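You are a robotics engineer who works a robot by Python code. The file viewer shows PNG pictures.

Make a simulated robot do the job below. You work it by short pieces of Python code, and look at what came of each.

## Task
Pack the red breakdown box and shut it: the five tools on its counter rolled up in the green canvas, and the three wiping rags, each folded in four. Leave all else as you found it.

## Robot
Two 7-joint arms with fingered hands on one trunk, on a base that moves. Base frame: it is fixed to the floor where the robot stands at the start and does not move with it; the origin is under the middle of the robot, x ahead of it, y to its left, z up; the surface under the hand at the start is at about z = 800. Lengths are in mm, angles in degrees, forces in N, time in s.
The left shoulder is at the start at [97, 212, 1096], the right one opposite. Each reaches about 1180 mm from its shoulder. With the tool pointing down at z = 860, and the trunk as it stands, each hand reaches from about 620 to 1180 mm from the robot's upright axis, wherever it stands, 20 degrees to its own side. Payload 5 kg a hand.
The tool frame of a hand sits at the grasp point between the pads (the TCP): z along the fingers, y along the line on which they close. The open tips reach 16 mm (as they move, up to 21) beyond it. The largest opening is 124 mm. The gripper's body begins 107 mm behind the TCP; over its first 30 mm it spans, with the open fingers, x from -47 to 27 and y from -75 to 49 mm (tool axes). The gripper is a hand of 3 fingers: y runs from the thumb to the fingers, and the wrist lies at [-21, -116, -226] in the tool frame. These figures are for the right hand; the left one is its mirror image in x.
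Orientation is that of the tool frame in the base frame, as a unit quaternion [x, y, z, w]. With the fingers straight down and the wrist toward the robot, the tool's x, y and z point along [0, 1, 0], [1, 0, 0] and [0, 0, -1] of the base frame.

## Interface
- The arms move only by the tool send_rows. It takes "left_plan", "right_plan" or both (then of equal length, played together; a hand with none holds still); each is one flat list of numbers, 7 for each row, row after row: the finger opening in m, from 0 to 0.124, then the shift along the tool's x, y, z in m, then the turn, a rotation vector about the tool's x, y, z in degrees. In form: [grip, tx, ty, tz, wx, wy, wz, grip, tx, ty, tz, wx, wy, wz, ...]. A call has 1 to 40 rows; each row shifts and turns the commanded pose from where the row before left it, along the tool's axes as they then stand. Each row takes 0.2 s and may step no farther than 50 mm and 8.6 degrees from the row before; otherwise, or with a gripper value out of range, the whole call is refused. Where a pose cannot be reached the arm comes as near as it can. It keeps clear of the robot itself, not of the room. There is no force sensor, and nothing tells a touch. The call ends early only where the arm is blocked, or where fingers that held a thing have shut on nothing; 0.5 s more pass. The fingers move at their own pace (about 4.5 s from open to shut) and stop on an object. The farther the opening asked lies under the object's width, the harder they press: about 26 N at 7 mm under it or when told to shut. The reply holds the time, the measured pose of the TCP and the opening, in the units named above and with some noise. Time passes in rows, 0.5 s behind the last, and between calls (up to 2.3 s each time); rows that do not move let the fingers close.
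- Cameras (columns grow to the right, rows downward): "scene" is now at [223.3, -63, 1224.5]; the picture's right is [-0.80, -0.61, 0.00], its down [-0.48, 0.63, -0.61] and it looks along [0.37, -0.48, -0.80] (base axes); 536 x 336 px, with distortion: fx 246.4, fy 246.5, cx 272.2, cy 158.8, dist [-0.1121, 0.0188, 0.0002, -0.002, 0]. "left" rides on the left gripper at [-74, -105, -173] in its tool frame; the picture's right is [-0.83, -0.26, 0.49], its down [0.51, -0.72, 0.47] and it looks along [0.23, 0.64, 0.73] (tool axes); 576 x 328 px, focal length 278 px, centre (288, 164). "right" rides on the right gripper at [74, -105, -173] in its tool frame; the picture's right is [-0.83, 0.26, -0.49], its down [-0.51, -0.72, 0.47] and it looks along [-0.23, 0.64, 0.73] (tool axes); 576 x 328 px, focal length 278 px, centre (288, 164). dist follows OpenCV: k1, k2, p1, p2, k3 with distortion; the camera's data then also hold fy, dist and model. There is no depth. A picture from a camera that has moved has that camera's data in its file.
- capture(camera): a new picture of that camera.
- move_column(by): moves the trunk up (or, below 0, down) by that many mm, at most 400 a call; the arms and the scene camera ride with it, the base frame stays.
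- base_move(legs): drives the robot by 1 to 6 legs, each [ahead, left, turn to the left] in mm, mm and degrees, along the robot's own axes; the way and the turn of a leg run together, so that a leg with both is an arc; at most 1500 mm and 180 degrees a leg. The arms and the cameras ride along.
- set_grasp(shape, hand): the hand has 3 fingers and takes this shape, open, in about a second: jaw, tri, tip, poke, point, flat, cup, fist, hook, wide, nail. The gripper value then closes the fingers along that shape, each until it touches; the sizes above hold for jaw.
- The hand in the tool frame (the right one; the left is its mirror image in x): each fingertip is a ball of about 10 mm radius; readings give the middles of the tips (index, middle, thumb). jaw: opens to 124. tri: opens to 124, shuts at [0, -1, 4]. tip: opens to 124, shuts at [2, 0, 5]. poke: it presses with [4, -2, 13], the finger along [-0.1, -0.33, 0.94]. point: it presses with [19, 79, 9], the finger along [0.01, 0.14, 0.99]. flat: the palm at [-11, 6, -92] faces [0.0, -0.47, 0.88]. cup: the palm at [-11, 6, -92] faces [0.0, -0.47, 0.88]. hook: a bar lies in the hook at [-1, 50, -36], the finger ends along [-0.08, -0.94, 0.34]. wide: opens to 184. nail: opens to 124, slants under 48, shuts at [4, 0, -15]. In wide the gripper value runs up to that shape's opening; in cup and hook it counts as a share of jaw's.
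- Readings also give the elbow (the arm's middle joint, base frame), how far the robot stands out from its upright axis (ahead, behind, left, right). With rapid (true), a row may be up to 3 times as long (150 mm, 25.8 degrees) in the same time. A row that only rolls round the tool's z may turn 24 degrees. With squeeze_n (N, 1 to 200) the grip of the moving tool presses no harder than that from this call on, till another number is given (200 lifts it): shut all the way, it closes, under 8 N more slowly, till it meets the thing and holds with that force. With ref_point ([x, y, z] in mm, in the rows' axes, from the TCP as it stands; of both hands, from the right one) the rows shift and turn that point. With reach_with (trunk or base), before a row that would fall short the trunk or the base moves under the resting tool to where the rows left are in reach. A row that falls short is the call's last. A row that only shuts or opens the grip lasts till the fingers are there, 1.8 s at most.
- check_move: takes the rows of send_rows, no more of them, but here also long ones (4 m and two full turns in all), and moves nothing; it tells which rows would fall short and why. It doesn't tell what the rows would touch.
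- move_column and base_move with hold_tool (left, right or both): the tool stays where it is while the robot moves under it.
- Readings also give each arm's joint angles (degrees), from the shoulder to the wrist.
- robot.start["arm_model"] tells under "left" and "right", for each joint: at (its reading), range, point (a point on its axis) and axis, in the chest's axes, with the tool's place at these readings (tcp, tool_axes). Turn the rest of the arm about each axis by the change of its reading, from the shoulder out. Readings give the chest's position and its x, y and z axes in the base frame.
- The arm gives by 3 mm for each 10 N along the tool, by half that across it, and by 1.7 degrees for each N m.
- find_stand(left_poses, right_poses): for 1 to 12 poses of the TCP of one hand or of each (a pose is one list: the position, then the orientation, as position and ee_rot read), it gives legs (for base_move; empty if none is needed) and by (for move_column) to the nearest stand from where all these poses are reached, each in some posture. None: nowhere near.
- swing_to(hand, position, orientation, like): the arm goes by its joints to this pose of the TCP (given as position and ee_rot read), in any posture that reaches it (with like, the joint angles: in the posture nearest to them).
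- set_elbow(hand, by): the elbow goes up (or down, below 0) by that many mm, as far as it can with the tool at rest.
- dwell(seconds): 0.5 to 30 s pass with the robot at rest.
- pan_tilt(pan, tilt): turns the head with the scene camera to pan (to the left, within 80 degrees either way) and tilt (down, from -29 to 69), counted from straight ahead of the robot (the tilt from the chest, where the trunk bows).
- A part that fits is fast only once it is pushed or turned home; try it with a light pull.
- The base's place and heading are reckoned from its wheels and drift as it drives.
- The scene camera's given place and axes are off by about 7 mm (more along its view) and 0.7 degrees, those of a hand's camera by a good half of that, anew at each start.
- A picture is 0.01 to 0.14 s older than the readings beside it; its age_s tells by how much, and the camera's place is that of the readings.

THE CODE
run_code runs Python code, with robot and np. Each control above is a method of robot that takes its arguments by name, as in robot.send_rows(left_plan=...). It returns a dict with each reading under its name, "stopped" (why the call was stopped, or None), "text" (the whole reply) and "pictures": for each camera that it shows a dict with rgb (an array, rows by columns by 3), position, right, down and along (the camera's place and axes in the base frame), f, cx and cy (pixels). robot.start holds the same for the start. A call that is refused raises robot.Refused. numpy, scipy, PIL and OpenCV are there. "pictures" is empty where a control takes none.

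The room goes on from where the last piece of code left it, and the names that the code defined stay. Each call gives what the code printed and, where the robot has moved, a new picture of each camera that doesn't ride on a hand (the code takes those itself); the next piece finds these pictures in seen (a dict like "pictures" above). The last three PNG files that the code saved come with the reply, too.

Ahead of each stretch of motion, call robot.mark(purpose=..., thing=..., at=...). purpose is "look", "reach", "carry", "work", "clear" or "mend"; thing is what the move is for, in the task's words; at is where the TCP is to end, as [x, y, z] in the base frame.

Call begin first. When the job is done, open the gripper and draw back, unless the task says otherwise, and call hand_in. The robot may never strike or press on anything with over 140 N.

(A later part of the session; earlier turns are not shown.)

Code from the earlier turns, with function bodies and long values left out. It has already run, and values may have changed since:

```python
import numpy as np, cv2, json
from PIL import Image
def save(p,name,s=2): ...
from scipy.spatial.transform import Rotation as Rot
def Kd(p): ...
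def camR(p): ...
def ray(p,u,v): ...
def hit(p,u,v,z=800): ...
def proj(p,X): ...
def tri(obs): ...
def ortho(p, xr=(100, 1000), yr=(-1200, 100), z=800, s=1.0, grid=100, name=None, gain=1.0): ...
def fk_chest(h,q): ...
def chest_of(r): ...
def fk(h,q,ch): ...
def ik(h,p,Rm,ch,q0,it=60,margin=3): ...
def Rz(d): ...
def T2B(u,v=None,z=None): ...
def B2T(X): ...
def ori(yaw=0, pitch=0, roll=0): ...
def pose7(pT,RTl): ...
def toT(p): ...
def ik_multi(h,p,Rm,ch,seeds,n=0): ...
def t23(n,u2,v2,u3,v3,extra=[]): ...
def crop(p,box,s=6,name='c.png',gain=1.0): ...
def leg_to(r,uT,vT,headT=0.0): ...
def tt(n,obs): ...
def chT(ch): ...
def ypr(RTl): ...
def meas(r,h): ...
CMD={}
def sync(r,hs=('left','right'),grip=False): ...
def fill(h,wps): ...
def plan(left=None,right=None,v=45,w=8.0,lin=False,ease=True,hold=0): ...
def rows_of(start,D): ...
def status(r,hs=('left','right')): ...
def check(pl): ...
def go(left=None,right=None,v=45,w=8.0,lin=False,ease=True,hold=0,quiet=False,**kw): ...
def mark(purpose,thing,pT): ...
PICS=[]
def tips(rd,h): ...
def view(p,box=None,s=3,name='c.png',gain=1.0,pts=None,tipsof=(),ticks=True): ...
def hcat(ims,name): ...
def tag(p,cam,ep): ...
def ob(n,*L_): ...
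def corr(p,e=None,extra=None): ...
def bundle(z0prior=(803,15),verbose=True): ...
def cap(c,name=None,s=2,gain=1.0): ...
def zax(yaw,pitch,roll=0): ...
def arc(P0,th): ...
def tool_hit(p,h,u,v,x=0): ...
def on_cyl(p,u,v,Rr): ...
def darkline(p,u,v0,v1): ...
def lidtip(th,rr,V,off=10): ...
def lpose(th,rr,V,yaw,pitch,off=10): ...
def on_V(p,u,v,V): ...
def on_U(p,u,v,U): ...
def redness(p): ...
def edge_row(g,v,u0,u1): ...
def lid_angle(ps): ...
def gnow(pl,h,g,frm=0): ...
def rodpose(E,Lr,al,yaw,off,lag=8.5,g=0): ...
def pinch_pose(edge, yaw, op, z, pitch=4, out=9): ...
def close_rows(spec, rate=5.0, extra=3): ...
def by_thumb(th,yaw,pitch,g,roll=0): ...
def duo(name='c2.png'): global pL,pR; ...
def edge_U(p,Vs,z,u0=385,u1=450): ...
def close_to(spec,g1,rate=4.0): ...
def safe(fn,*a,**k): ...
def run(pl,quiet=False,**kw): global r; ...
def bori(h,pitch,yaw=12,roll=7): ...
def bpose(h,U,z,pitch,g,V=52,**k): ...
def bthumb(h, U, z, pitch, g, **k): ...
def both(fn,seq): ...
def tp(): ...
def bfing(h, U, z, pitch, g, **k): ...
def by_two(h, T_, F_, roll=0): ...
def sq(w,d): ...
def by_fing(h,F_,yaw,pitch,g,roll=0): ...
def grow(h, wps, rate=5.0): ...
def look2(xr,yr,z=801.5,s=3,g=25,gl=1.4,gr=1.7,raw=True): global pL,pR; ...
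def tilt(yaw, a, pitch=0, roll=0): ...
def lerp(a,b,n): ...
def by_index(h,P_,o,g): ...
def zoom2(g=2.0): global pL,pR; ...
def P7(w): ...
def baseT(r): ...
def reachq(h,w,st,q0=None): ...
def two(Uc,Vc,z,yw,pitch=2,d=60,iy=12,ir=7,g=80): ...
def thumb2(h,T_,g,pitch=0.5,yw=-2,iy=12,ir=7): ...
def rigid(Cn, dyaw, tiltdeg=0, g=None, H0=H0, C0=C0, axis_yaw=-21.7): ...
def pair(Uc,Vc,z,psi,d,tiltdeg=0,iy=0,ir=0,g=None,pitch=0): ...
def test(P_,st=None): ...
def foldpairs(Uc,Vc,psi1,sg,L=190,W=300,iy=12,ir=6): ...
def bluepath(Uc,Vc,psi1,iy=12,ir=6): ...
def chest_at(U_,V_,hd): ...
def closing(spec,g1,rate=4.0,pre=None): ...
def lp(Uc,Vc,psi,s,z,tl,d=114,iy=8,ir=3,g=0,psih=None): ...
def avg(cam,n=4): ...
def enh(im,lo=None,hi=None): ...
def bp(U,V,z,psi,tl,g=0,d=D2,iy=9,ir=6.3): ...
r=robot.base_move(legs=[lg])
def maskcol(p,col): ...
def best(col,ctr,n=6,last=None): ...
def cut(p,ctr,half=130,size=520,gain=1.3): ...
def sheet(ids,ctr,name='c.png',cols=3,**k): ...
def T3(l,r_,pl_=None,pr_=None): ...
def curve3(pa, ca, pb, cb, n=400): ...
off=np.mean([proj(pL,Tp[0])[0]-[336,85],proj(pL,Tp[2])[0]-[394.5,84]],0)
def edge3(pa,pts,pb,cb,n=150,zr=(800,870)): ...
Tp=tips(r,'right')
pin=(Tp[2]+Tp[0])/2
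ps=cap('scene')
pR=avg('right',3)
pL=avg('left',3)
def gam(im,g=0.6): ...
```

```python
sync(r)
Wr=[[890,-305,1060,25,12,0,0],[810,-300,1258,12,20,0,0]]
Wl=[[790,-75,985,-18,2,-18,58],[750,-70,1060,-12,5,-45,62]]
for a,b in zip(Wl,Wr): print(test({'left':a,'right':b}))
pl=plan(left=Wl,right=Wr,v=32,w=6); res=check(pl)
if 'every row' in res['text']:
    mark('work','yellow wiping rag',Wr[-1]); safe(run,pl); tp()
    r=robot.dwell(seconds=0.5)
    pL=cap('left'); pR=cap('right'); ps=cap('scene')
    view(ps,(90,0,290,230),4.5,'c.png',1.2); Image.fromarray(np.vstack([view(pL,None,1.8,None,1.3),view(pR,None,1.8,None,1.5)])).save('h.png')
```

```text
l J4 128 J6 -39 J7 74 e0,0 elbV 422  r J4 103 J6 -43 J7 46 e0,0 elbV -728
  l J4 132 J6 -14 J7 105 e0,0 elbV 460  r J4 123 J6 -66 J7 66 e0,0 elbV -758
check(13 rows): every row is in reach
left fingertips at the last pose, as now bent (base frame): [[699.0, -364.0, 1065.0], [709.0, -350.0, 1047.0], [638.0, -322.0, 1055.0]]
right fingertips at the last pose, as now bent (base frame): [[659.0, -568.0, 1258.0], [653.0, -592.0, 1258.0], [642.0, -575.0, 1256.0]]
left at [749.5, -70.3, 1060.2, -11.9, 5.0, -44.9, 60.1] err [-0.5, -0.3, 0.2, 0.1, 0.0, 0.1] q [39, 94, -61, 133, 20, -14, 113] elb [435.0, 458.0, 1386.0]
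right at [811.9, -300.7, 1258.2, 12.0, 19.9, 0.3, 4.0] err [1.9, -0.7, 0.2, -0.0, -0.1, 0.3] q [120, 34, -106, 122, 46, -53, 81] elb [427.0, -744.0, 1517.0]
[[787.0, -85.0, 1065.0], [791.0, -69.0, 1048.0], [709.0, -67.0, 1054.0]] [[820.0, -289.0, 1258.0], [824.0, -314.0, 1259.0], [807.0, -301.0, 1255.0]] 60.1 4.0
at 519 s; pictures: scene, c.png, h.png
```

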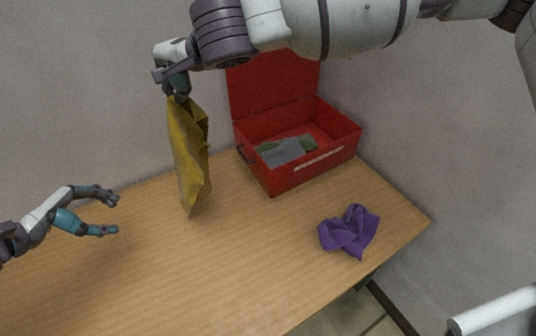

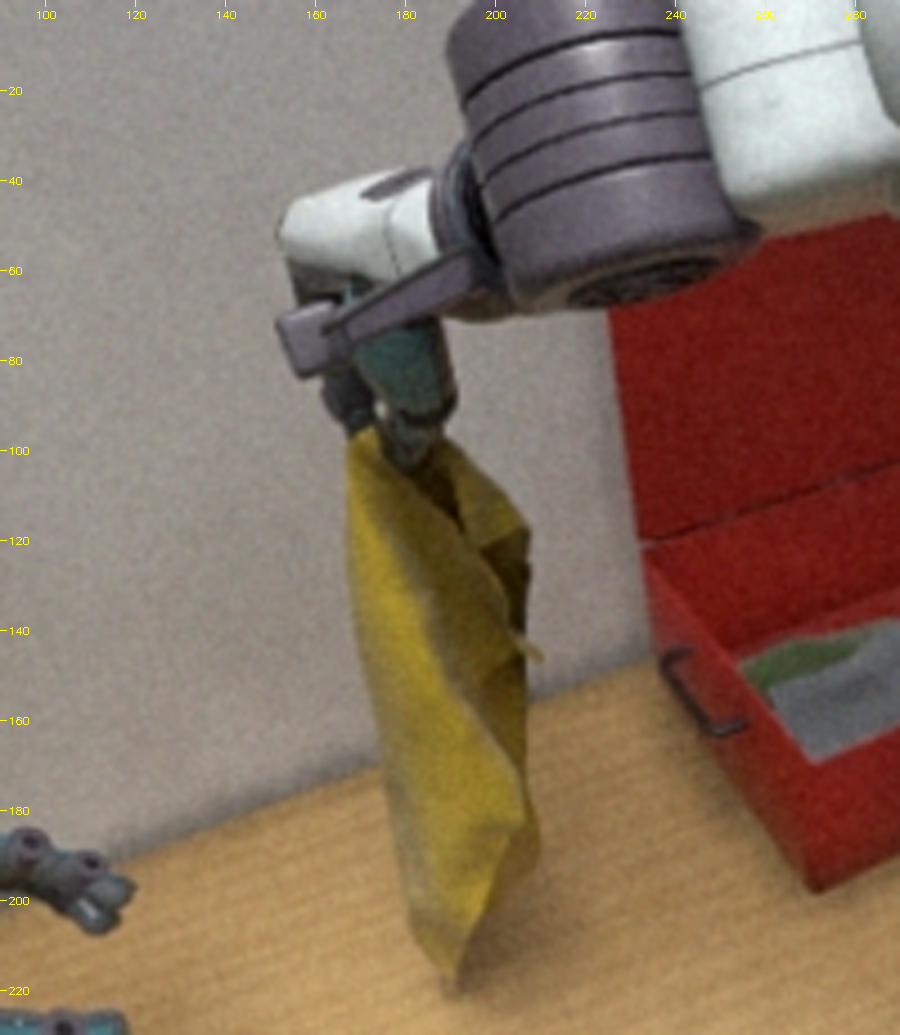

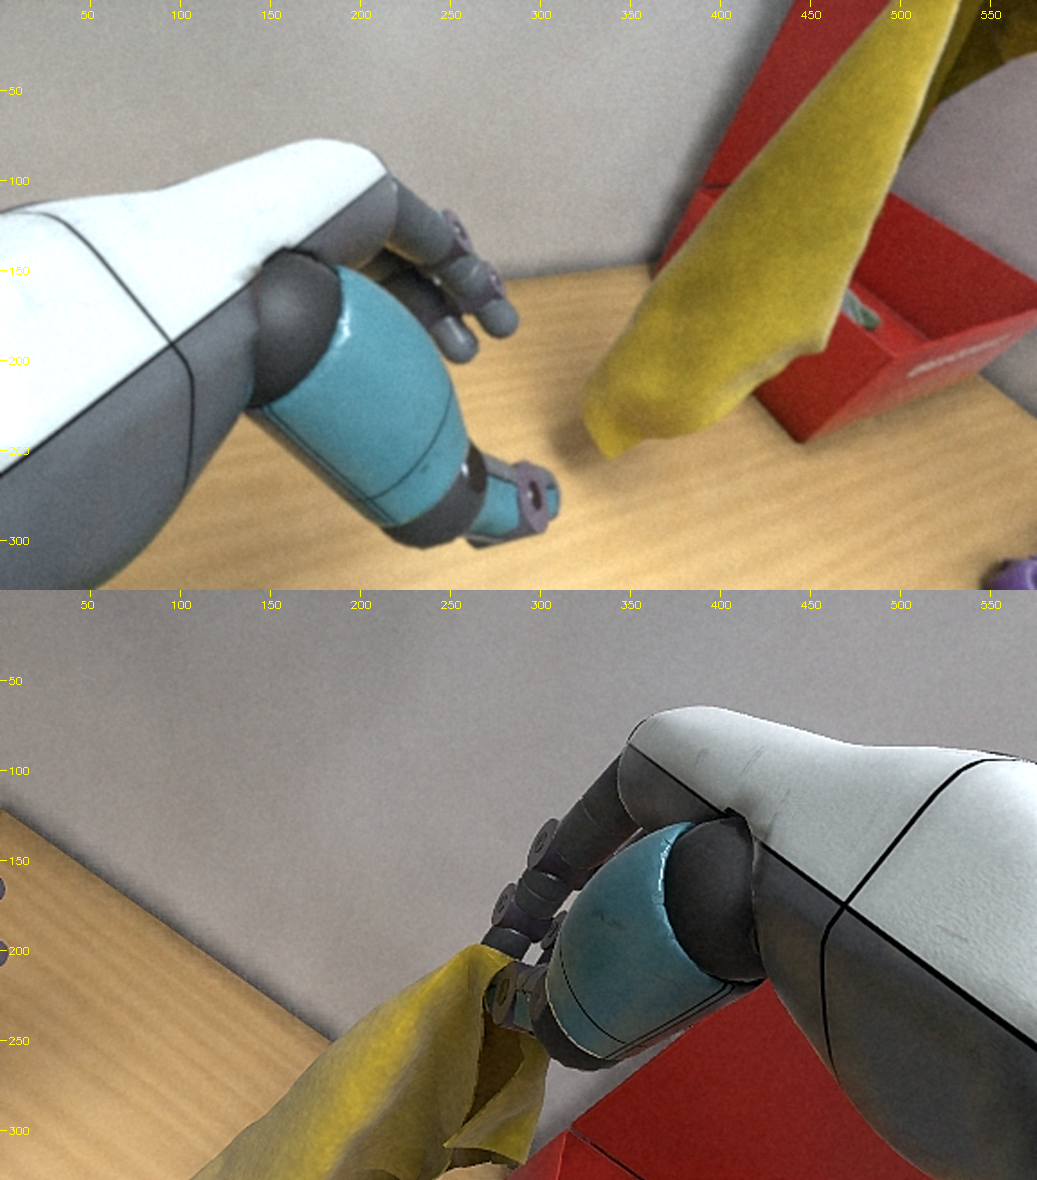

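```python
ps=avg('scene',6); pR=avg('right',2); pL=avg('left',2)
print([(z,proj(ps,[790,-300,z])[0].round(0).tolist(),proj(pL,[790,-300,z])[0].round(0).tolist(),proj(pR,[790,-300,z])[0].round(0).tolist()) for z in (1250,1150,1033,950,830)])
Image.fromarray(gam(view(ps,(150,85,230,230),8,None,1.4),0.75)).save('c.png')
Image.fromarray(gam(view(pR,(100,180,330,328),5,None,1.6),0.6)).save('h.png')
Image.fromarray(gam(view(pL,(300,0,576,270),4,None,1.3),0.7)).save('o.png')
```

```text
[(1250, [180.0, 105.0], [574.0, -32.0], [272.0, 241.0]), (1150, [190.0, 140.0], [486.0, 86.0], [211.0, 306.0]), (1033, [200.0, 172.0], [423.0, 170.0], [165.0, 356.0]), (950, [206.0, 191.0], [393.0, 210.0], [141.0, 381.0]), (830, [213.0, 212.0], [361.0, 253.0], [115.0, 409.0])]
at 521 s; pictures: c.png, h.png, o.png
```

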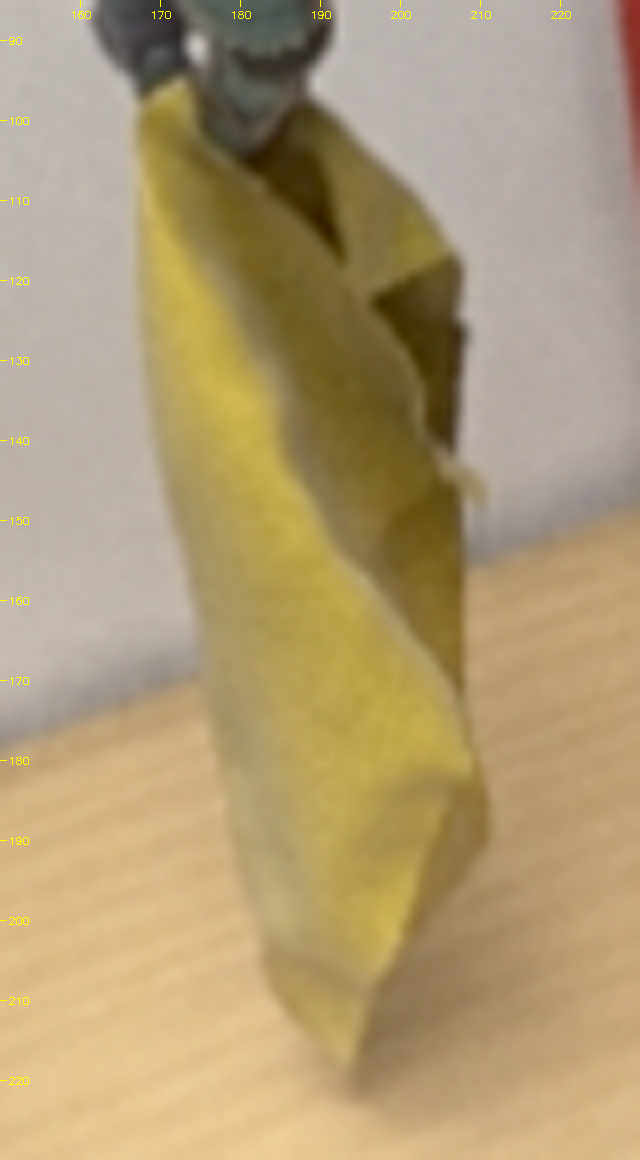

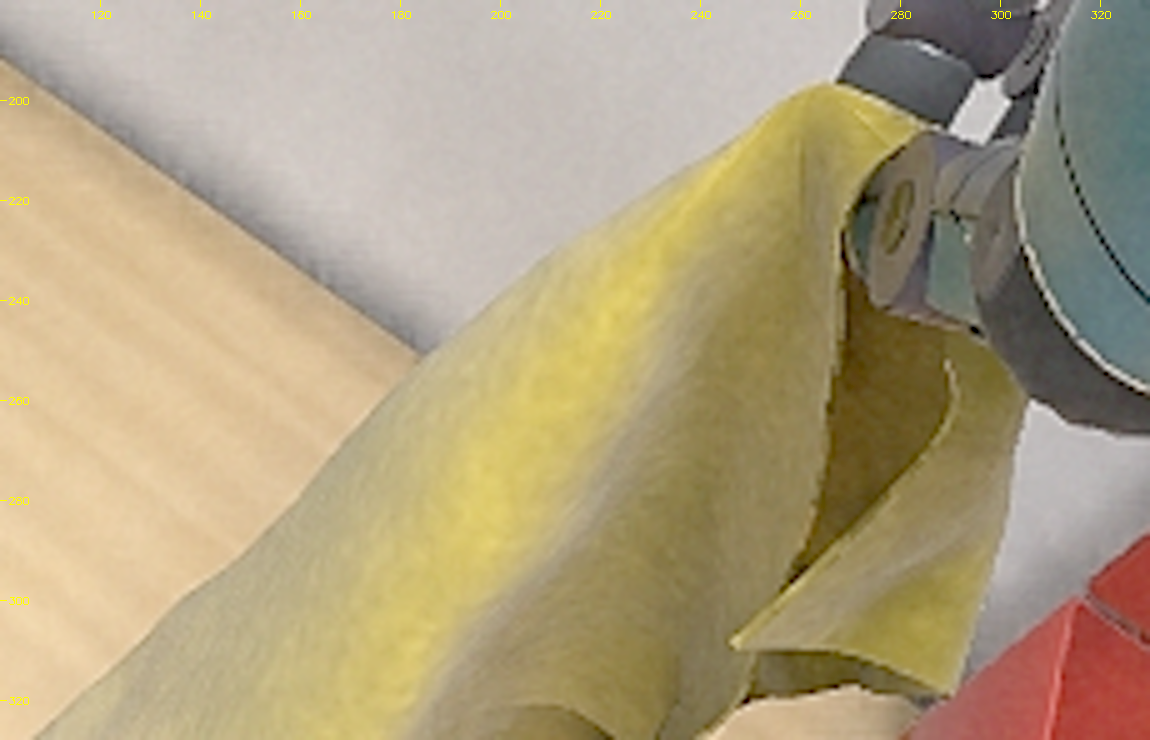

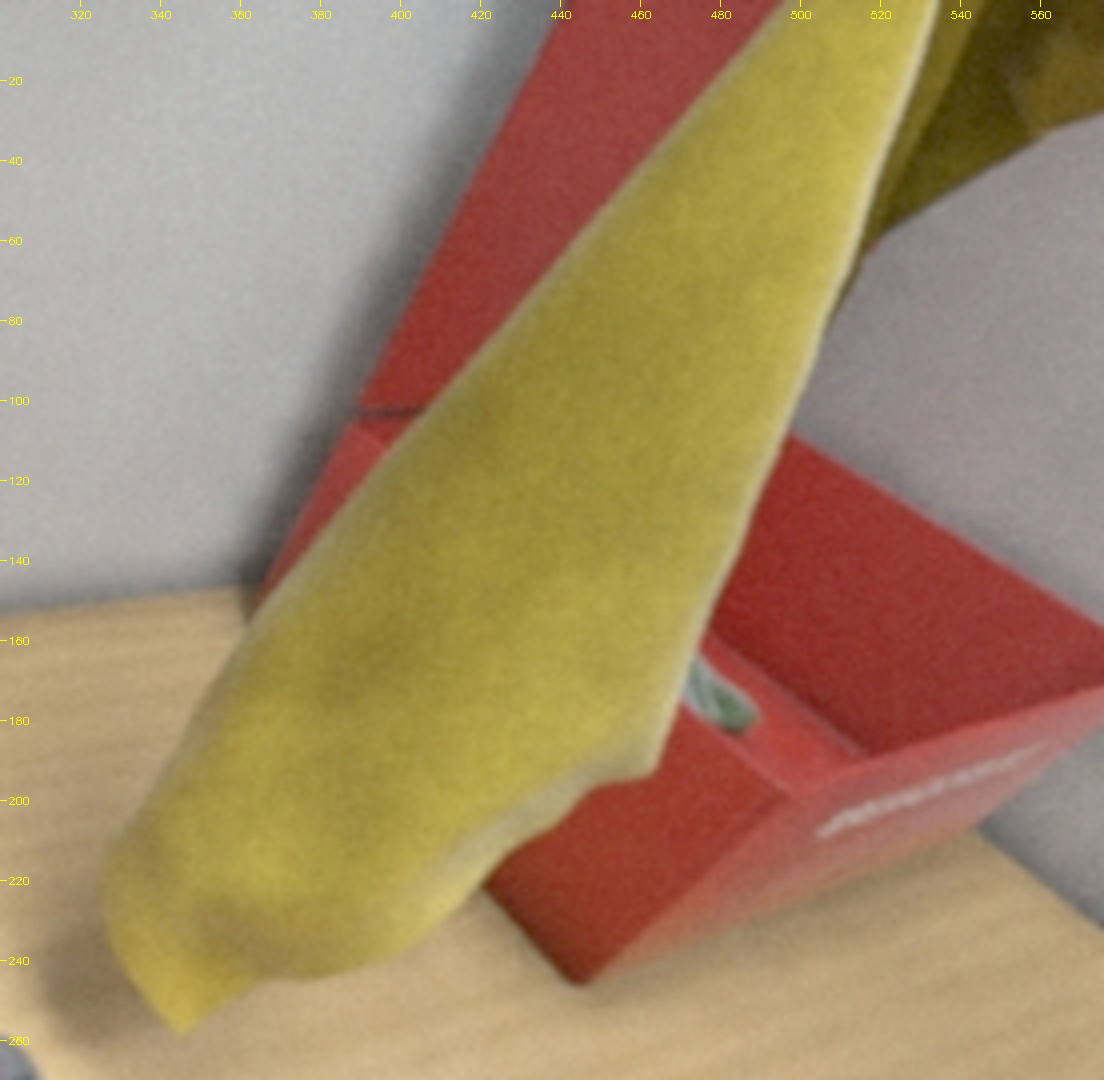

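```python
ps=cap('scene'); pL=cap('left')
print('A',tri([(ps,193.5,218),(pL,345,257.5)]),'kink',tri([(ps,208.5,181),(pL,463,192.5)]),'Aleft',tri([(ps,183,205),(pL,326,222)]))
pin=np.array([812,-298,1258.])
for nm,uv in (('C',(211,147)),('D',(211,190))):
    print(nm,[(z,hit(ps,*uv,z).round(0)[:2].tolist(),round(np.linalg.norm(hit(ps,*uv,z)-pin))) for z in ((1060,1090,1120,1150) if nm=='C' else (840,870,900,930))])
def rp(Uc,Vc,psi,s,z,tl,d=115,tw=0,g=0,pit=0):
    # ridge-pinch pair: hands face each other, tl>0 tips forward along psi
    out={}; c=np.array([Uc,Vc,z],float)+Rz(psi)@[s,0,0]
    for h,sg in (('left',1),('right',-1)):
        R_=Rz(psi)@Rot.from_euler('y',-tl,degrees=True).as_matrix()@ori(-sg*(90-tw),pit,0)
        out[h]=[*(c+Rz(psi)@[0,sg*d,0]+[0,0,4*(sg>0)]),*ypr(R_),g]
    return out
for c in [(783,-265,-58),(800,-220,-50)]:
  for tw in (0,20):
    print(c,tw)
    for nm,a in (('hang',(95,1170,0)),('turn',(-95,990,0)),('turn-',(-95,990,-15)),('lay',(75,835,-35)),('B hang',(-95,1170,0)),('B turn',(95,990,10)),('B lay',(-75,835,35))):
        print('  %6s'%nm,test(rp(*c,*a,tw=tw)))
```

```text
A (array([ 774.67669876, -235.56175696,  872.79605723]), [1.8, 1.8]) kink (array([ 739.85826181, -307.09157672, 1042.89073338]), [0.1, 0.1]) Aleft (array([ 824.75931836, -222.28881812,  895.3161023 ]), [4.7, 4.7])
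C [(1060, [842.0, -356.0], 209), (1090, [808.0, -349.0], 176), (1120, [774.0, -342.0], 150), (1150, [741.0, -335.0], 135)]
D [(840, [876.0, -327.0], 424), (870, [851.0, -323.0], 391), (900, [826.0, -320.0], 359), (930, [801.0, -316.0], 329)]
(783, -265, -58) 0
    hang   l J4 66 J6 -98 J7 -92 e0,0 elbV 84  r J4 120 J6 -55 J7 26 e0,0 elbV -817
    turn   l J4 91 J6 -83 J7 -97 e0,0 elbV 261  r J4 131 J6 -61 J7 57 e0,0 elbV -750
   turn-   l J4 83 J6 -95 J7 -89 e0,0 elbV 209  r J4 127 J6 -47 J7 51 e0,0 elbV -775
     lay   l J4 20 J6 -109 J7 -103 e36,3 elbV -120  r J4 90 J6 -34 J7 -20 e0,0 elbV -777
  B hang   l J4 95 J6 -95 J7 -87 e0,0 elbV 269  r J4 135 J6 -68 J7 55 e0,0 elbV -756
  B turn   l J4 70 J6 -80 J7 -105 e0,0 elbV 118  r J4 120 J6 -50 J7 38 e0,0 elbV -802
   B lay   l J4 91 J6 38 J7 9 e0,0 elbV 236  r J4 120 J6 -86 J7 61 e0,0 elbV -643
(783, -265, -58) 20
    hang   l J4 73 J6 -85 J7 -74 e0,0 elbV 129  r J4 124 J6 -67 J7 52 e0,0 elbV -811
    turn   l J4 96 J6 -71 J7 -82 e0,0 elbV 295  r J4 133 J6 -78 J7 77 e0,0 elbV -726
   turn-   l J4 89 J6 -83 J7 -73 e0,0 elbV 245  r J4 130 J6 -64 J7 74 e0,0 elbV -758
     lay   l J4 14 J6 -101 J7 -90 e7,1 elbV -133  r J4 96 J6 -31 J7 24 e0,0 elbV -784
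  B hang   l J4 99 J6 -83 J7 -72 e0,0 elbV 303  r J4 137 J6 -85 J7 76 e0,0 elbV -729
  B turn   l J4 76 J6 -67 J7 -88 e0,0 elbV 159  r J4 123 J6 -65 J7 61 e0,0 elbV -793
   B lay   l J4 91 J6 37 J7 5 e0,0 elbV 252  r J4 118 J6 -100 J7 76 e0,0 elbV -619
(800, -220, -50) 0
    hang   l J4 68 J6 -96 J7 -88 e0,0 elbV 141  r J4 113 J6 -53 J7 16 e0,0 elbV -788
    turn   l J4 94 J6 -80 J7 -94 e0,0 elbV 307  r J4 127 J6 -55 J7 49 e0,0 elbV -733
   turn-   l J4 86 J6 -92 J7 -86 e0,0 elbV 258  r J4 122 J6 -43 J7 41 e0,0 elbV -754
     lay   l J4 20 J6 -109 J7 -101 e31,2 elbV -75  r J4 81 J6 -42 J7 -26 e0,0 elbV -734
  B hang   l J4 97 J6 -92 J7 -84 e0,0 elbV 315  r J4 131 J6 -63 J7 46 e0,0 elbV -740
  B turn   l J4 72 J6 -77 J7 -102 e0,0 elbV 173  r J4 114 J6 -45 J7 30 e0,0 elbV -773
   B lay   l J4 94 J6 -45 J7 -139 e0,0 elbV 348  r J4 119 J6 -79 J7 56 e0,0 elbV -637
(800, -220, -50) 20
    hang   l J4 76 J6 -83 J7 -71 e0,0 elbV 184  r J4 117 J6 -63 J7 44 e0,0 elbV -784
    turn   l J4 99 J6 -67 J7 -79 e0,0 elbV 337  r J4 129 J6 -72 J7 70 e0,0 elbV -715
   turn-   l J4 92 J6 -80 J7 -70 e0,0 elbV 292  r J4 125 J6 -59 J7 65 e0,0 elbV -741
     lay   l J4 9 J6 -102 J7 -91 e1,0 elbV -108  r J4 88 J6 -37 J7 11 e0,0 elbV -746
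  B hang   l J4 102 J6 -80 J7 -69 e0,0 elbV 346  r J4 133 J6 -79 J7 69 e0,0 elbV -718
  B turn   l J4 79 J6 -64 J7 -85 e0,0 elbV 212  r J4 117 J6 -59 J7 55 e0,0 elbV -768
   B lay   l J4 94 J6 33 J7 5 e0,0 elbV 304  r J4 117 J6 -92 J7 72 e0,0 elbV -616
at 521 s; pictures: none, as the robot has not moved
```

```python
for c in [(760,-150,-45),(780,-50,-45),(800,-100,-40),(740,-100,-50),(800,20,-40)]:
    print(c)
    for nm,a in (('hang',(95,1170,0)),('turn',(-95,990,-5)),('lay',(75,835,-35))):
        print('  %6s'%nm,test(rp(*c,*a,tw=10)))
    print('     sec',test(pair(c[0],c[1],812,c[2]+90,61,0,9,6.3,84,1)))
```

```text
(760, -150, -45)
    hang   l J4 85 J6 -86 J7 -75 e0,0 elbV 257  r J4 119 J6 -58 J7 35 e0,0 elbV -763
    turn   l J4 104 J6 -74 J7 -82 e0,0 elbV 376  r J4 129 J6 -62 J7 61 e0,0 elbV -699
     lay   l J4 42 J6 -99 J7 -84 e0,0 elbV 62  r J4 89 J6 -36 J7 -4 e0,0 elbV -723
     sec   l J4 125 J6 -99 J7 131 e0,0 elbV 289  r J4 85 J6 -18 J7 2 e0,0 elbV -609
(780, -50, -45)
    hang   l J4 81 J6 -92 J7 -83 e0,0 elbV 299  r J4 114 J6 -62 J7 42 e0,0 elbV -690
    turn   l J4 97 J6 -80 J7 -93 e0,0 elbV 404  r J4 121 J6 -66 J7 65 e0,0 elbV -604
     lay   l J4 38 J6 -102 J7 -92 e0,0 elbV 100  r J4 86 J6 -34 J7 7 e0,0 elbV -662
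     sec   l J4 126 J6 -87 J7 130 e0,0 elbV 362  r J4 78 J6 -22 J7 9 e0,0 elbV -533
(800, -100, -40)
    hang   l J4 79 J6 -88 J7 -78 e0,0 elbV 276  r J4 109 J6 -56 J7 27 e0,0 elbV -715
    turn   l J4 99 J6 -75 J7 -85 e0,0 elbV 391  r J4 121 J6 -57 J7 54 e0,0 elbV -663
     lay   l J4 27 J6 -103 J7 -91 e0,0 elbV 49  r J4 77 J6 -43 J7 -11 e0,0 elbV -660
     sec   l J4 122 J6 -96 J7 132 e0,0 elbV 314  r J4 73 J6 -26 J7 -18 e0,0 elbV -556
(740, -100, -50)
    hang   l J4 88 J6 -89 J7 -80 e0,0 elbV 282  r J4 124 J6 -66 J7 50 e0,0 elbV -737
    turn   l J4 103 J6 -79 J7 -90 e0,0 elbV 393  r J4 129 J6 -72 J7 72 e0,0 elbV -635
     lay   l J4 50 J6 -99 J7 -86 e0,0 elbV 104  r J4 97 J6 -27 J7 18 e0,0 elbV -720
     sec   l J4 129 J6 -91 J7 129 e0,0 elbV 341  r J4 90 J6 -25 J7 28 e0,0 elbV -605
(800, 20, -40)
    hang   l J4 77 J6 -94 J7 -86 e0,0 elbV 328  r J4 105 J6 -60 J7 37 e0,0 elbV -628
    turn   l J4 93 J6 -81 J7 -97 e0,0 elbV 424  r J4 114 J6 -63 J7 60 e0,0 elbV -552
     lay   l J4 27 J6 -105 J7 -99 e0,0 elbV 111  r J4 76 J6 -39 J7 0 e0,0 elbV -590
     sec   l J4 124 J6 -83 J7 132 e0,0 elbV 391  r J4 66 J6 -26 J7 -8 e0,0 elbV -461
at 521 s; pictures: none, as the robot has not moved
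```

```python
Wr=[[905,-255,1225,0,16,0,0],[900,-257,1180,-2,15,0,0],[800,-284,1105,-2,14,0,0],[690,-313,1020,-2,12,0,0],[600,-337,940,-2,10,0,0]]
Wl=[[765,-50,1050,-16,4,-38,62],[775,-45,1035,-20,4,-30,62],[790,-50,1005,-30,3,-18,62],[800,-65,975,-40,2,-7,62],[805,-85,945,-48,1,0,62]]
for a,b in zip(Wl,Wr): print(test({'left':a,'right':b}))
pl=plan(left=Wl,right=Wr,v=[30,20,28,28,28],w=6); res=check(pl)
if 'every row' in res['text']:
    mark('work','yellow wiping rag',Wr[-1]); safe(run,pl); tp()
    pL=cap('left'); pR=cap('right'); ps=cap('scene')
    ortho(ps,(560,1060),(-480,-20),z=805,s=2,grid=50,name='o.png',gain=1.2); Image.fromarray(np.vstack([view(pL,None,1.8,None,1.3),view(pR,None,1.8,None,1.5)])).save('h.png')
```

```text
l J4 129 J6 -17 J7 71 e0,0 elbV 459  r J4 106 J6 -75 J7 72 e0,0 elbV -667
  l J4 128 J6 -23 J7 62 e0,0 elbV 454  r J4 107 J6 -76 J7 75 e0,0 elbV -666
  l J4 125 J6 -31 J7 45 e0,0 elbV 436  r J4 121 J6 -80 J7 81 e0,0 elbV -715
  l J4 123 J6 -36 J7 36 e0,0 elbV 414  r J4 133 J6 -82 J7 87 e0,0 elbV -757
  l J4 121 J6 -38 J7 31 e0,0 elbV 392  r J4 139 J6 -82 J7 90 e0,0 elbV -782
check(22 rows): every row is in reach
left fingertips at the last pose, as now bent (base frame): [[725.0, -413.0, 941.0], [748.0, -404.0, 941.0], [704.0, -334.0, 940.0]]
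right fingertips at the last pose, as now bent (base frame): [[451.0, -528.0, 939.0], [439.0, -550.0, 939.0], [432.0, -531.0, 939.0]]
left at [805.0, -85.3, 944.7, -48.1, 1.2, 0.0, 60.1] err [-0.0, -0.3, -0.3, -0.1, 0.2, 0.0] q [36, 71, -47, 121, 54, -48, 20] elb [512.0, 394.0, 1224.0]
right at [600.6, -337.6, 940.9, -1.5, 9.9, 0.0, 4.0] err [0.6, -0.6, 0.9, 0.5, -0.1, 0.0] q [95, 34, -128, 139, 9, -78, 110] elb [443.0, -756.0, 1330.0]
[[826.0, -120.0, 941.0], [844.0, -105.0, 940.0], [778.0, -55.0, 940.0]] [[611.0, -328.0, 939.0], [609.0, -353.0, 940.0], [595.0, -337.0, 939.0]] 60.1 4.0
at 526 s; pictures: scene, o.png, h.png
```

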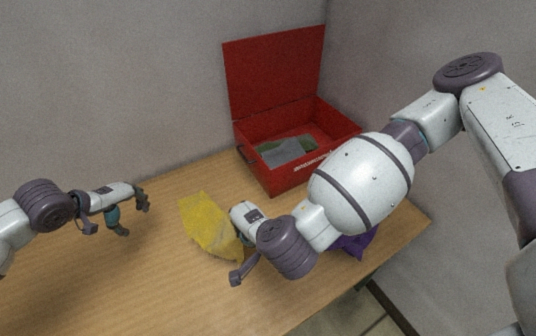

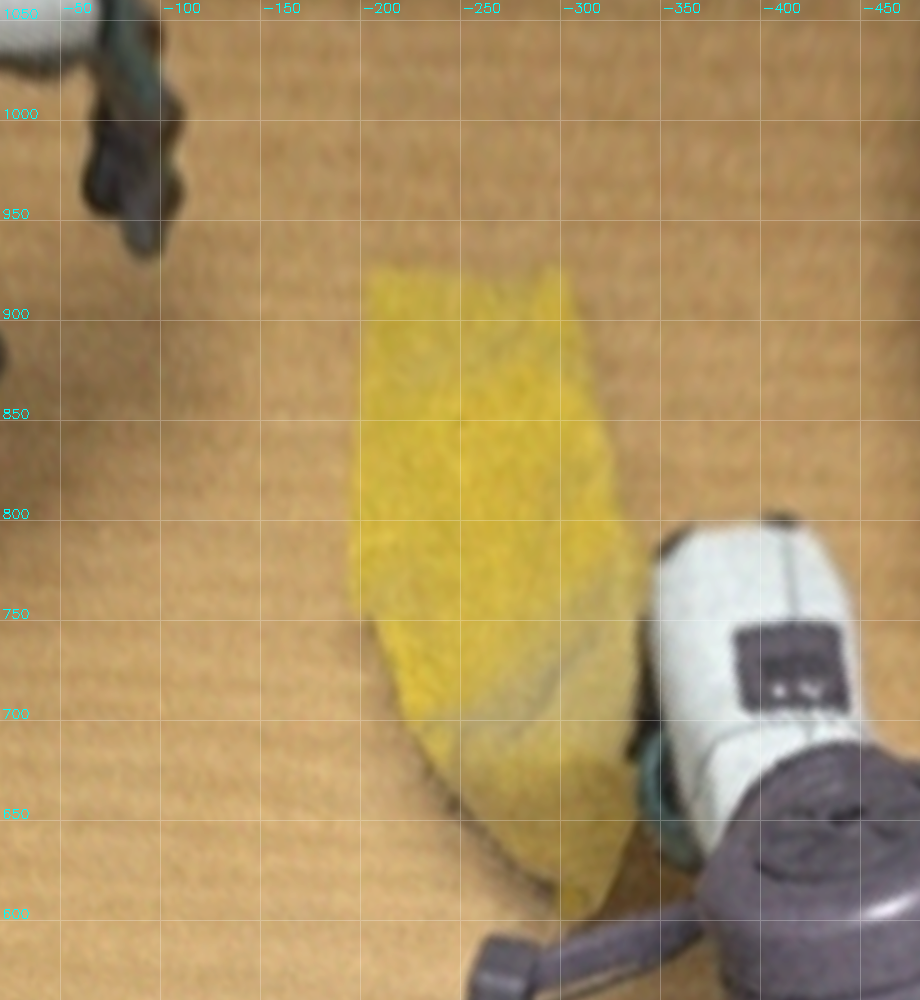

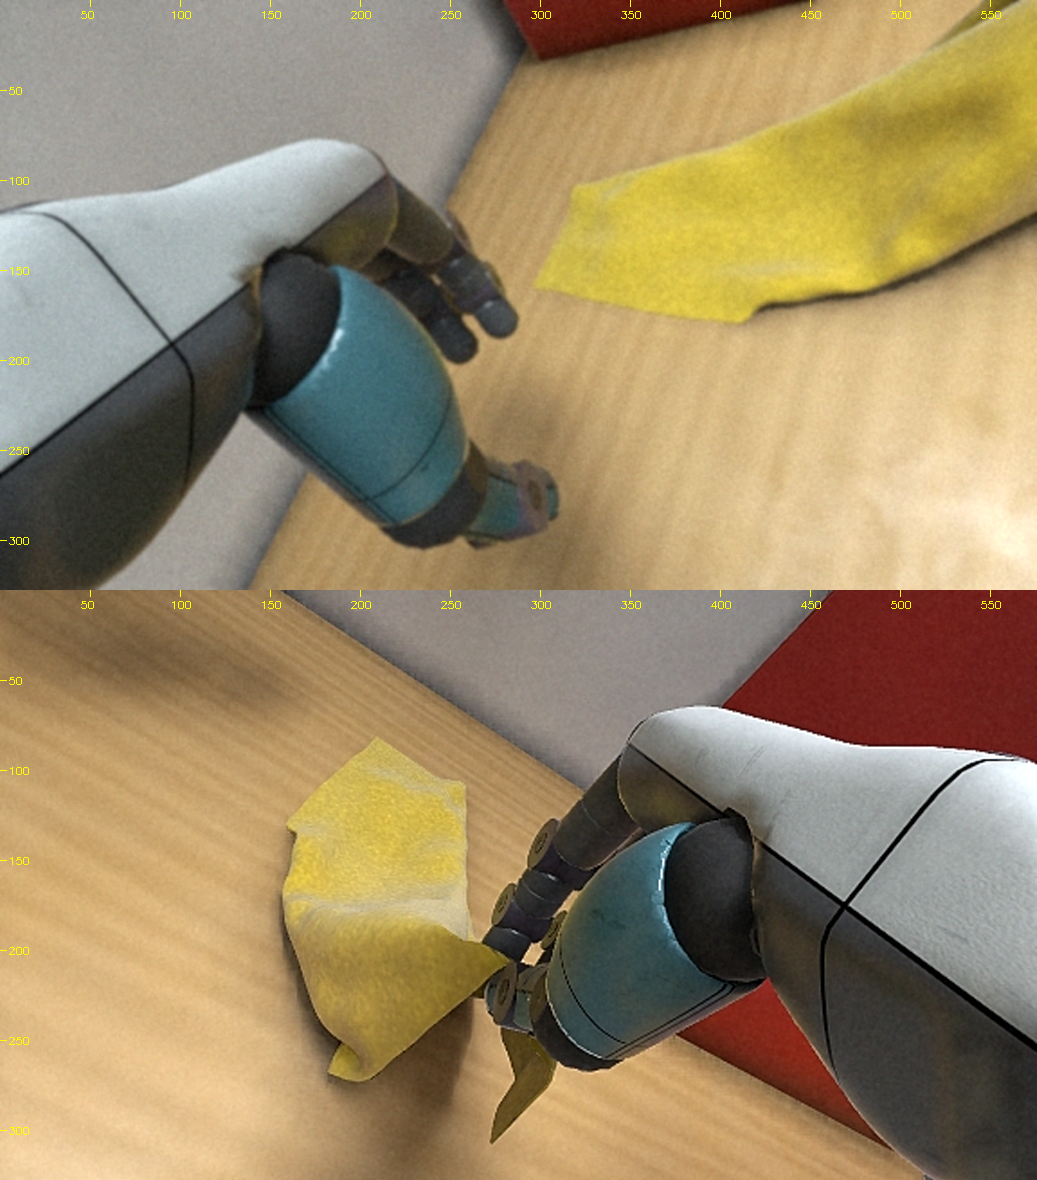

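```python
pR=avg('right',3); pL=avg('left',3)
def yen(im):
    g=im[...,:2].astype(float).mean(2); m=(im[...,2].astype(float)<0.55*im[...,0]); lo,hi=np.percentile(g[m],[3,99]); o=np.clip((g-lo)/(hi-lo),0,1)*255
    out=im.copy(); out[m]=np.stack([o,o,o*0.4],-1)[m].astype(np.uint8); return out
a=ortho(pL,(720,960),(-370,-170),z=807,s=3,grid=25,gain=1.1); b=ortho(pR,(720,960),(-370,-170),z=803,s=3,grid=25,gain=1.3)
Image.fromarray(np.hstack([yen(a),yen(b)])).save('o.png')
view(pL,(285,70,445,190),7,'c.png',1.2)
```

```text
at 526 s; pictures: o.png, c.png
```

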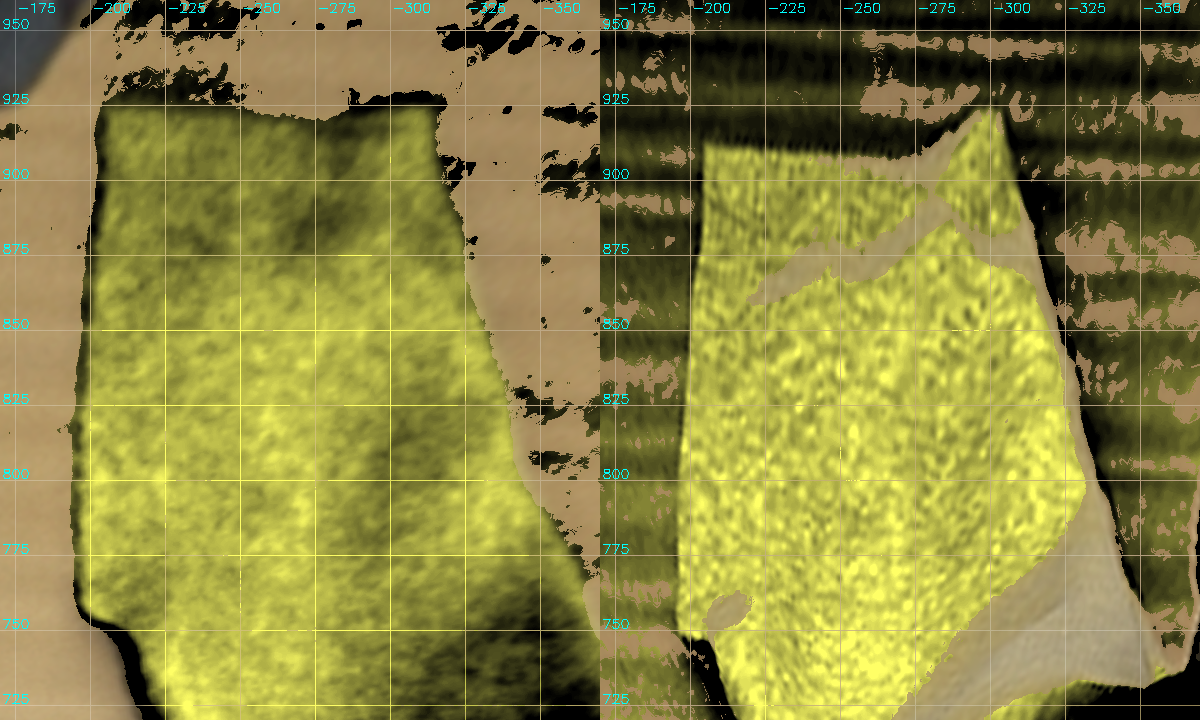

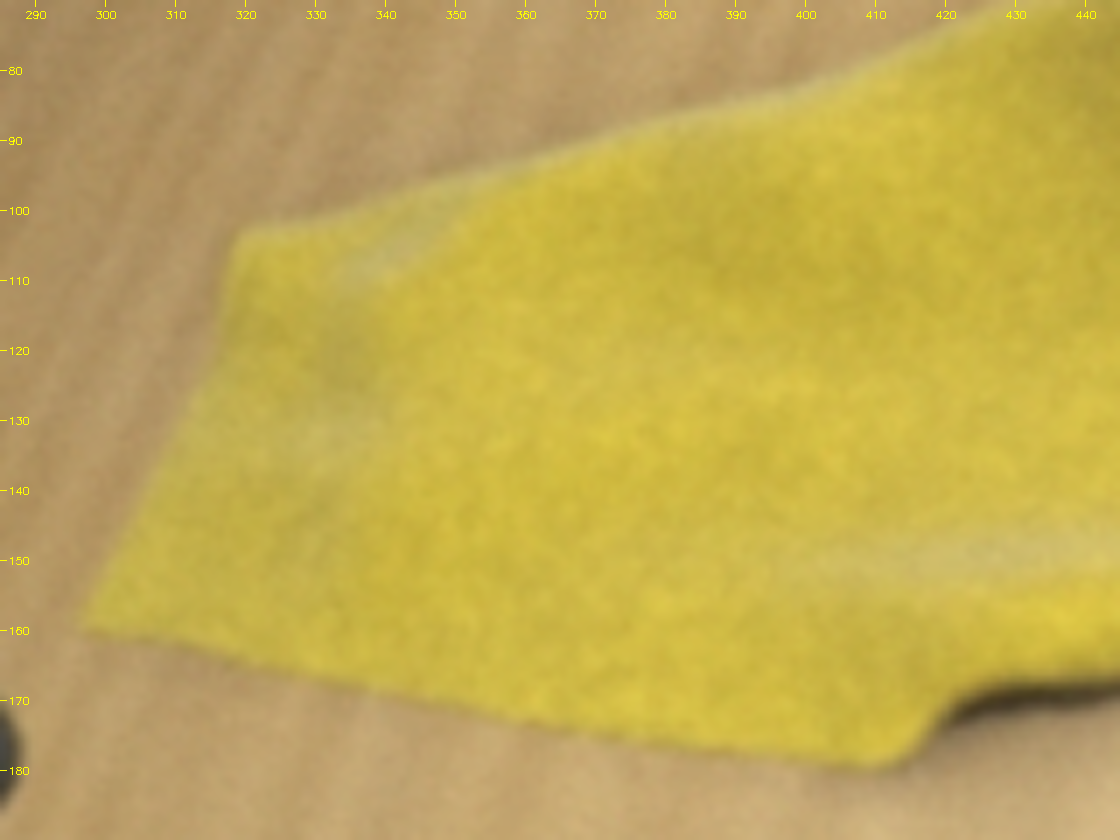

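```python
sync(r,['left'])
w=by_thumb([906,-214,838],-90,1.0,50); print(np.round(w,1),reachq('left',w,baseT(r)))
pl=plan(left=[[875,-190,890,-76,1,0,54],w],v=38,w=7.5); res=check(pl)
if 'every row' in res['text']:
    mark('reach','yellow wiping rag',[906,-248,817]); safe(run,pl); tp()
    pL=cap('left'); ortho(pL,(830,960),(-340,-170),z=805,s=5,grid=10,name='o.png',gain=1.3); view(pL,(200,80,460,328),3.5,'h.png',1.3)
```

```text
[ 906.  -248.4  842.4  -90.     1.     0.    50. ] ([76, 46, -94, 82, 107, -39, -50], 0, 0, [685.0, 202.0, 1236.0])
check(7 rows): every row is in reach
left fingertips at the last pose, as now bent (base frame): [[732.0, -595.0, 838.0], [754.0, -604.0, 838.0], [769.0, -522.0, 838.0]]
left at [906.4, -248.4, 843.0, -89.9, 0.9, -0.2, 50.5] err [0.4, -0.0, 0.6, 0.1, -0.1, -0.2] q [52, 41, -56, 82, 84, -58, -48] elb [627.0, 192.0, 1115.0]
[[898.0, -281.0, 839.0], [924.0, -283.0, 839.0], [907.0, -213.0, 840.0]] [[611.0, -328.0, 939.0], [609.0, -353.0, 940.0], [595.0, -337.0, 939.0]] 50.5 4.0
at 528 s; pictures: scene, o.png, h.png
```

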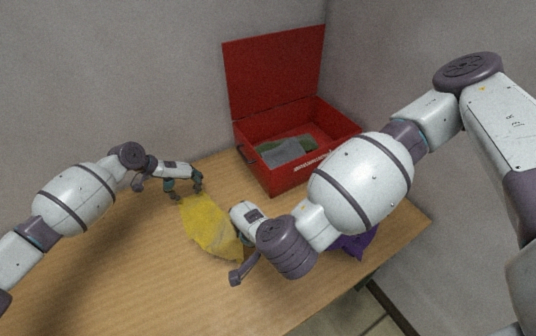

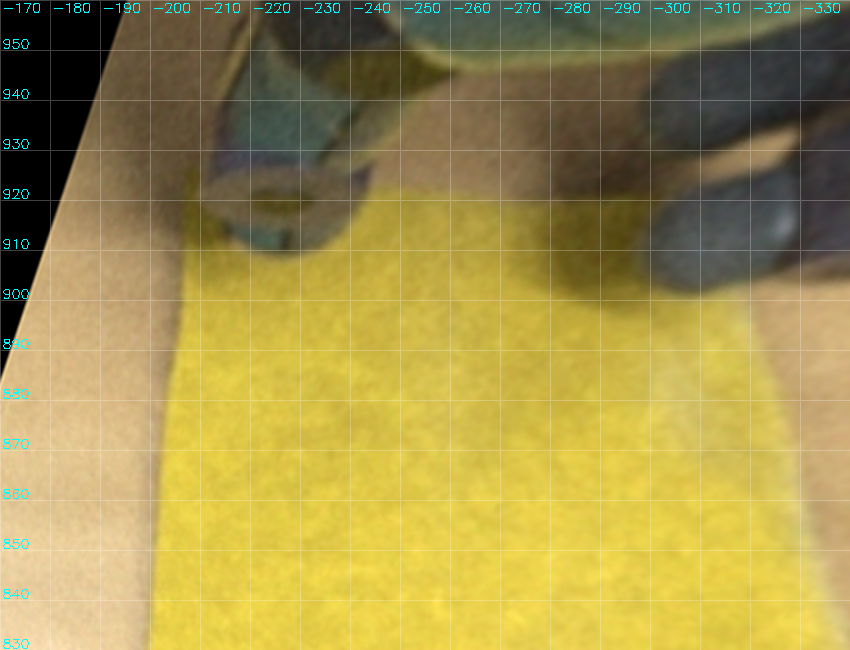

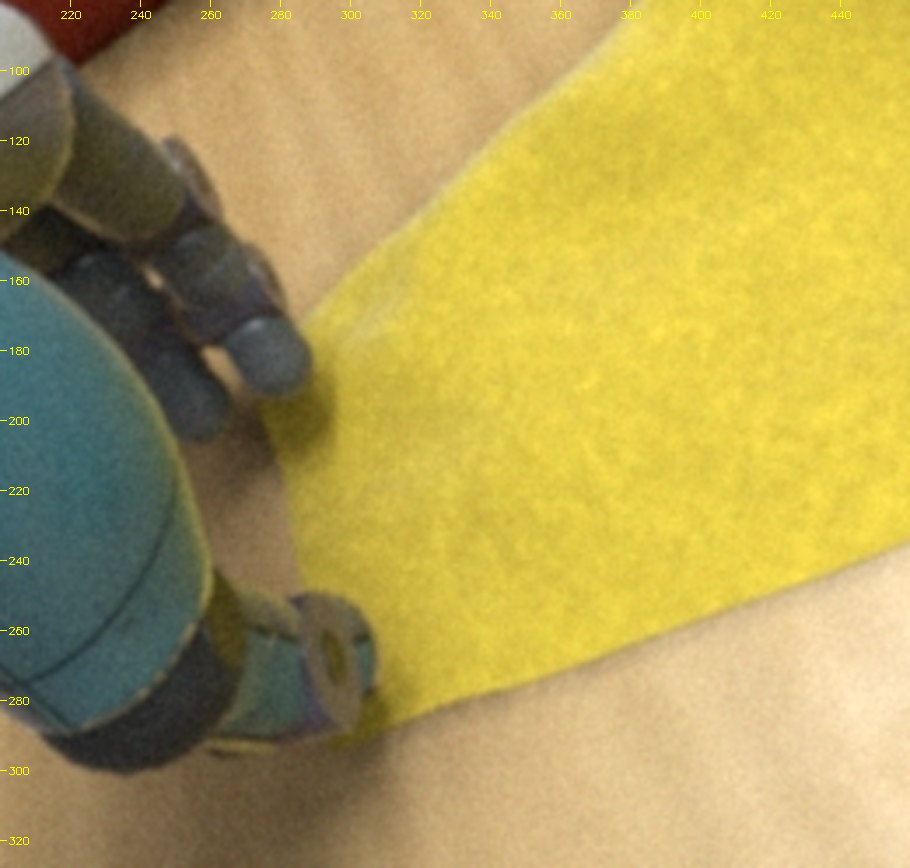

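```python
sync(r,['left'])
w=by_thumb([905,-215.5,811.8],-91,0.9,48)
go(left=[w],v=12,hold=1)
mark('work','yellow wiping rag',[905,-262,815])
try: run(close_to({'left':(0.85,-0.6,0)},20,rate=4.5))
except RuntimeError: CMD['left'][6]=r['left_grip_width']
tp(); pL=cap('left'); view(pL,(200,120,420,328),4,'h.png',1.3)
```

```text
left at [905.0, -248.8, 819.3, -91.0, 0.9, 0.2, 48.8] err [0.6, 0.2, 3.2, 0.0, -0.0, 0.2] q [51, 40, -56, 80, 85, -57, -51] elb [623.0, 186.0, 1105.0]
left at [904.4, -261.0, 819.5, -91.0, 1.2, 0.2, 18.8] err [0.2, -0.2, 4.0, 0.0, 0.3, 0.2] q [52, 38, -56, 80, 84, -57, -50] elb [625.0, 177.0, 1103.0]
[[896.0, -280.0, 815.0], [921.0, -280.0, 815.0], [905.0, -240.0, 815.0]] [[610.0, -327.0, 939.0], [608.0, -353.0, 940.0], [594.0, -337.0, 939.0]] 18.8 4.0
at 531 s; pictures: scene, h.png
```

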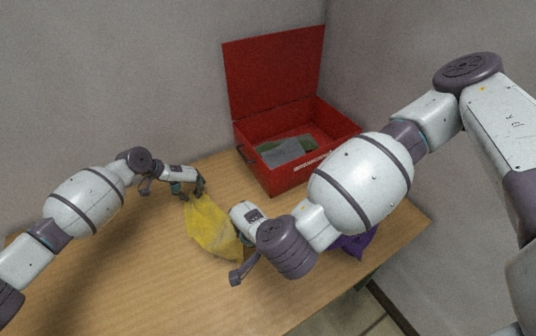

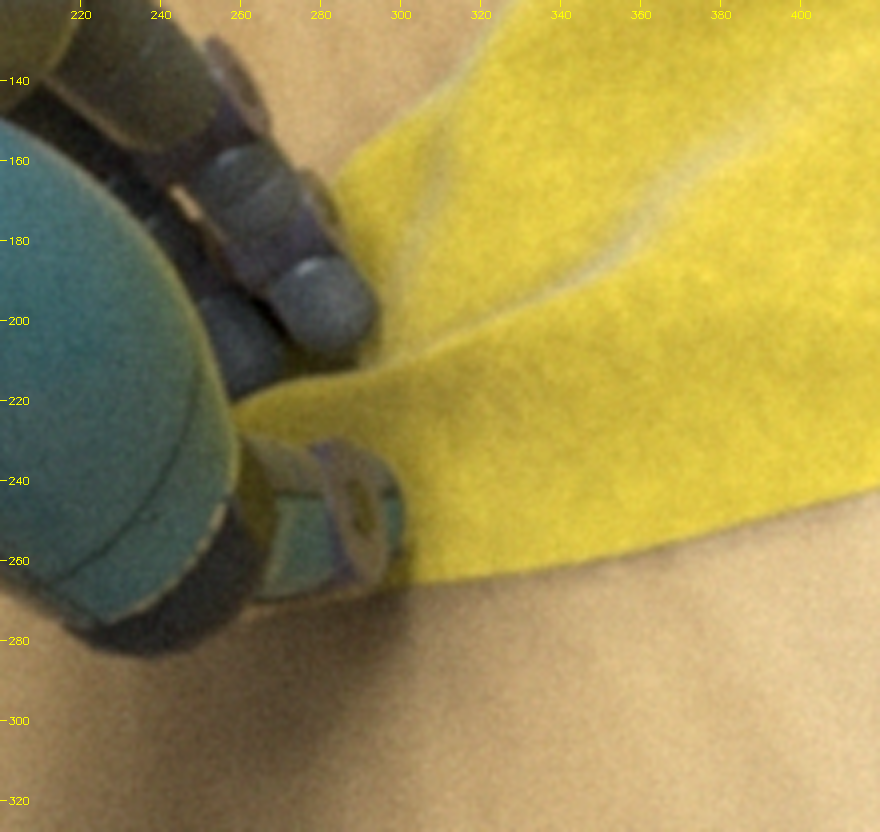

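```python
pl=close_to({'left':(0.35,0.0,0)},0,rate=5); D=pl['left']; e=D[-1].copy(); e[2]+=1.5; pl['left']=np.vstack([D,e,e])
try: run(pl)
except RuntimeError: CMD['left'][6]=0
tp()
c=CMD['left'].copy()
safe(go,left=[[c[0]-4,c[1],c[2]+50,None,None,None,0]],v=14); print(r['left_fingertips'])
pL=cap('left'); view(pL,(200,60,520,328),3.5,'h.png',1.3); pR=cap('right'); view(pR,(120,30,320,230),4,'c.png',1.3)
```

```text
left at [904.7, -264.4, 819.2, -91.0, 1.1, 0.2, 3.0] err [0.6, -0.1, 2.2, 0.0, 0.2, 0.2] q [52, 38, -57, 79, 84, -57, -50] elb [628.0, 175.0, 1106.0]
[[895.0, -275.0, 815.0], [920.0, -270.0, 818.0], [902.0, -257.0, 818.0]] [[611.0, -327.0, 940.0], [609.0, -353.0, 941.0], [595.0, -337.0, 939.0]] 3.0 4.0
left at [899.5, -264.3, 866.0, -91.0, 1.0, 0.2, 2.3] err [-0.7, 0.0, -1.0, 0.0, 0.1, 0.2] q [54, 40, -56, 84, 84, -59, -46] elb [634.0, 189.0, 1121.0]
[[-9.5, 11.1, 4.7], [15.7, 5.1, 1.3], [-2.5, -7.0, 1.3]]
at 536 s; pictures: scene, h.png, c.png
```

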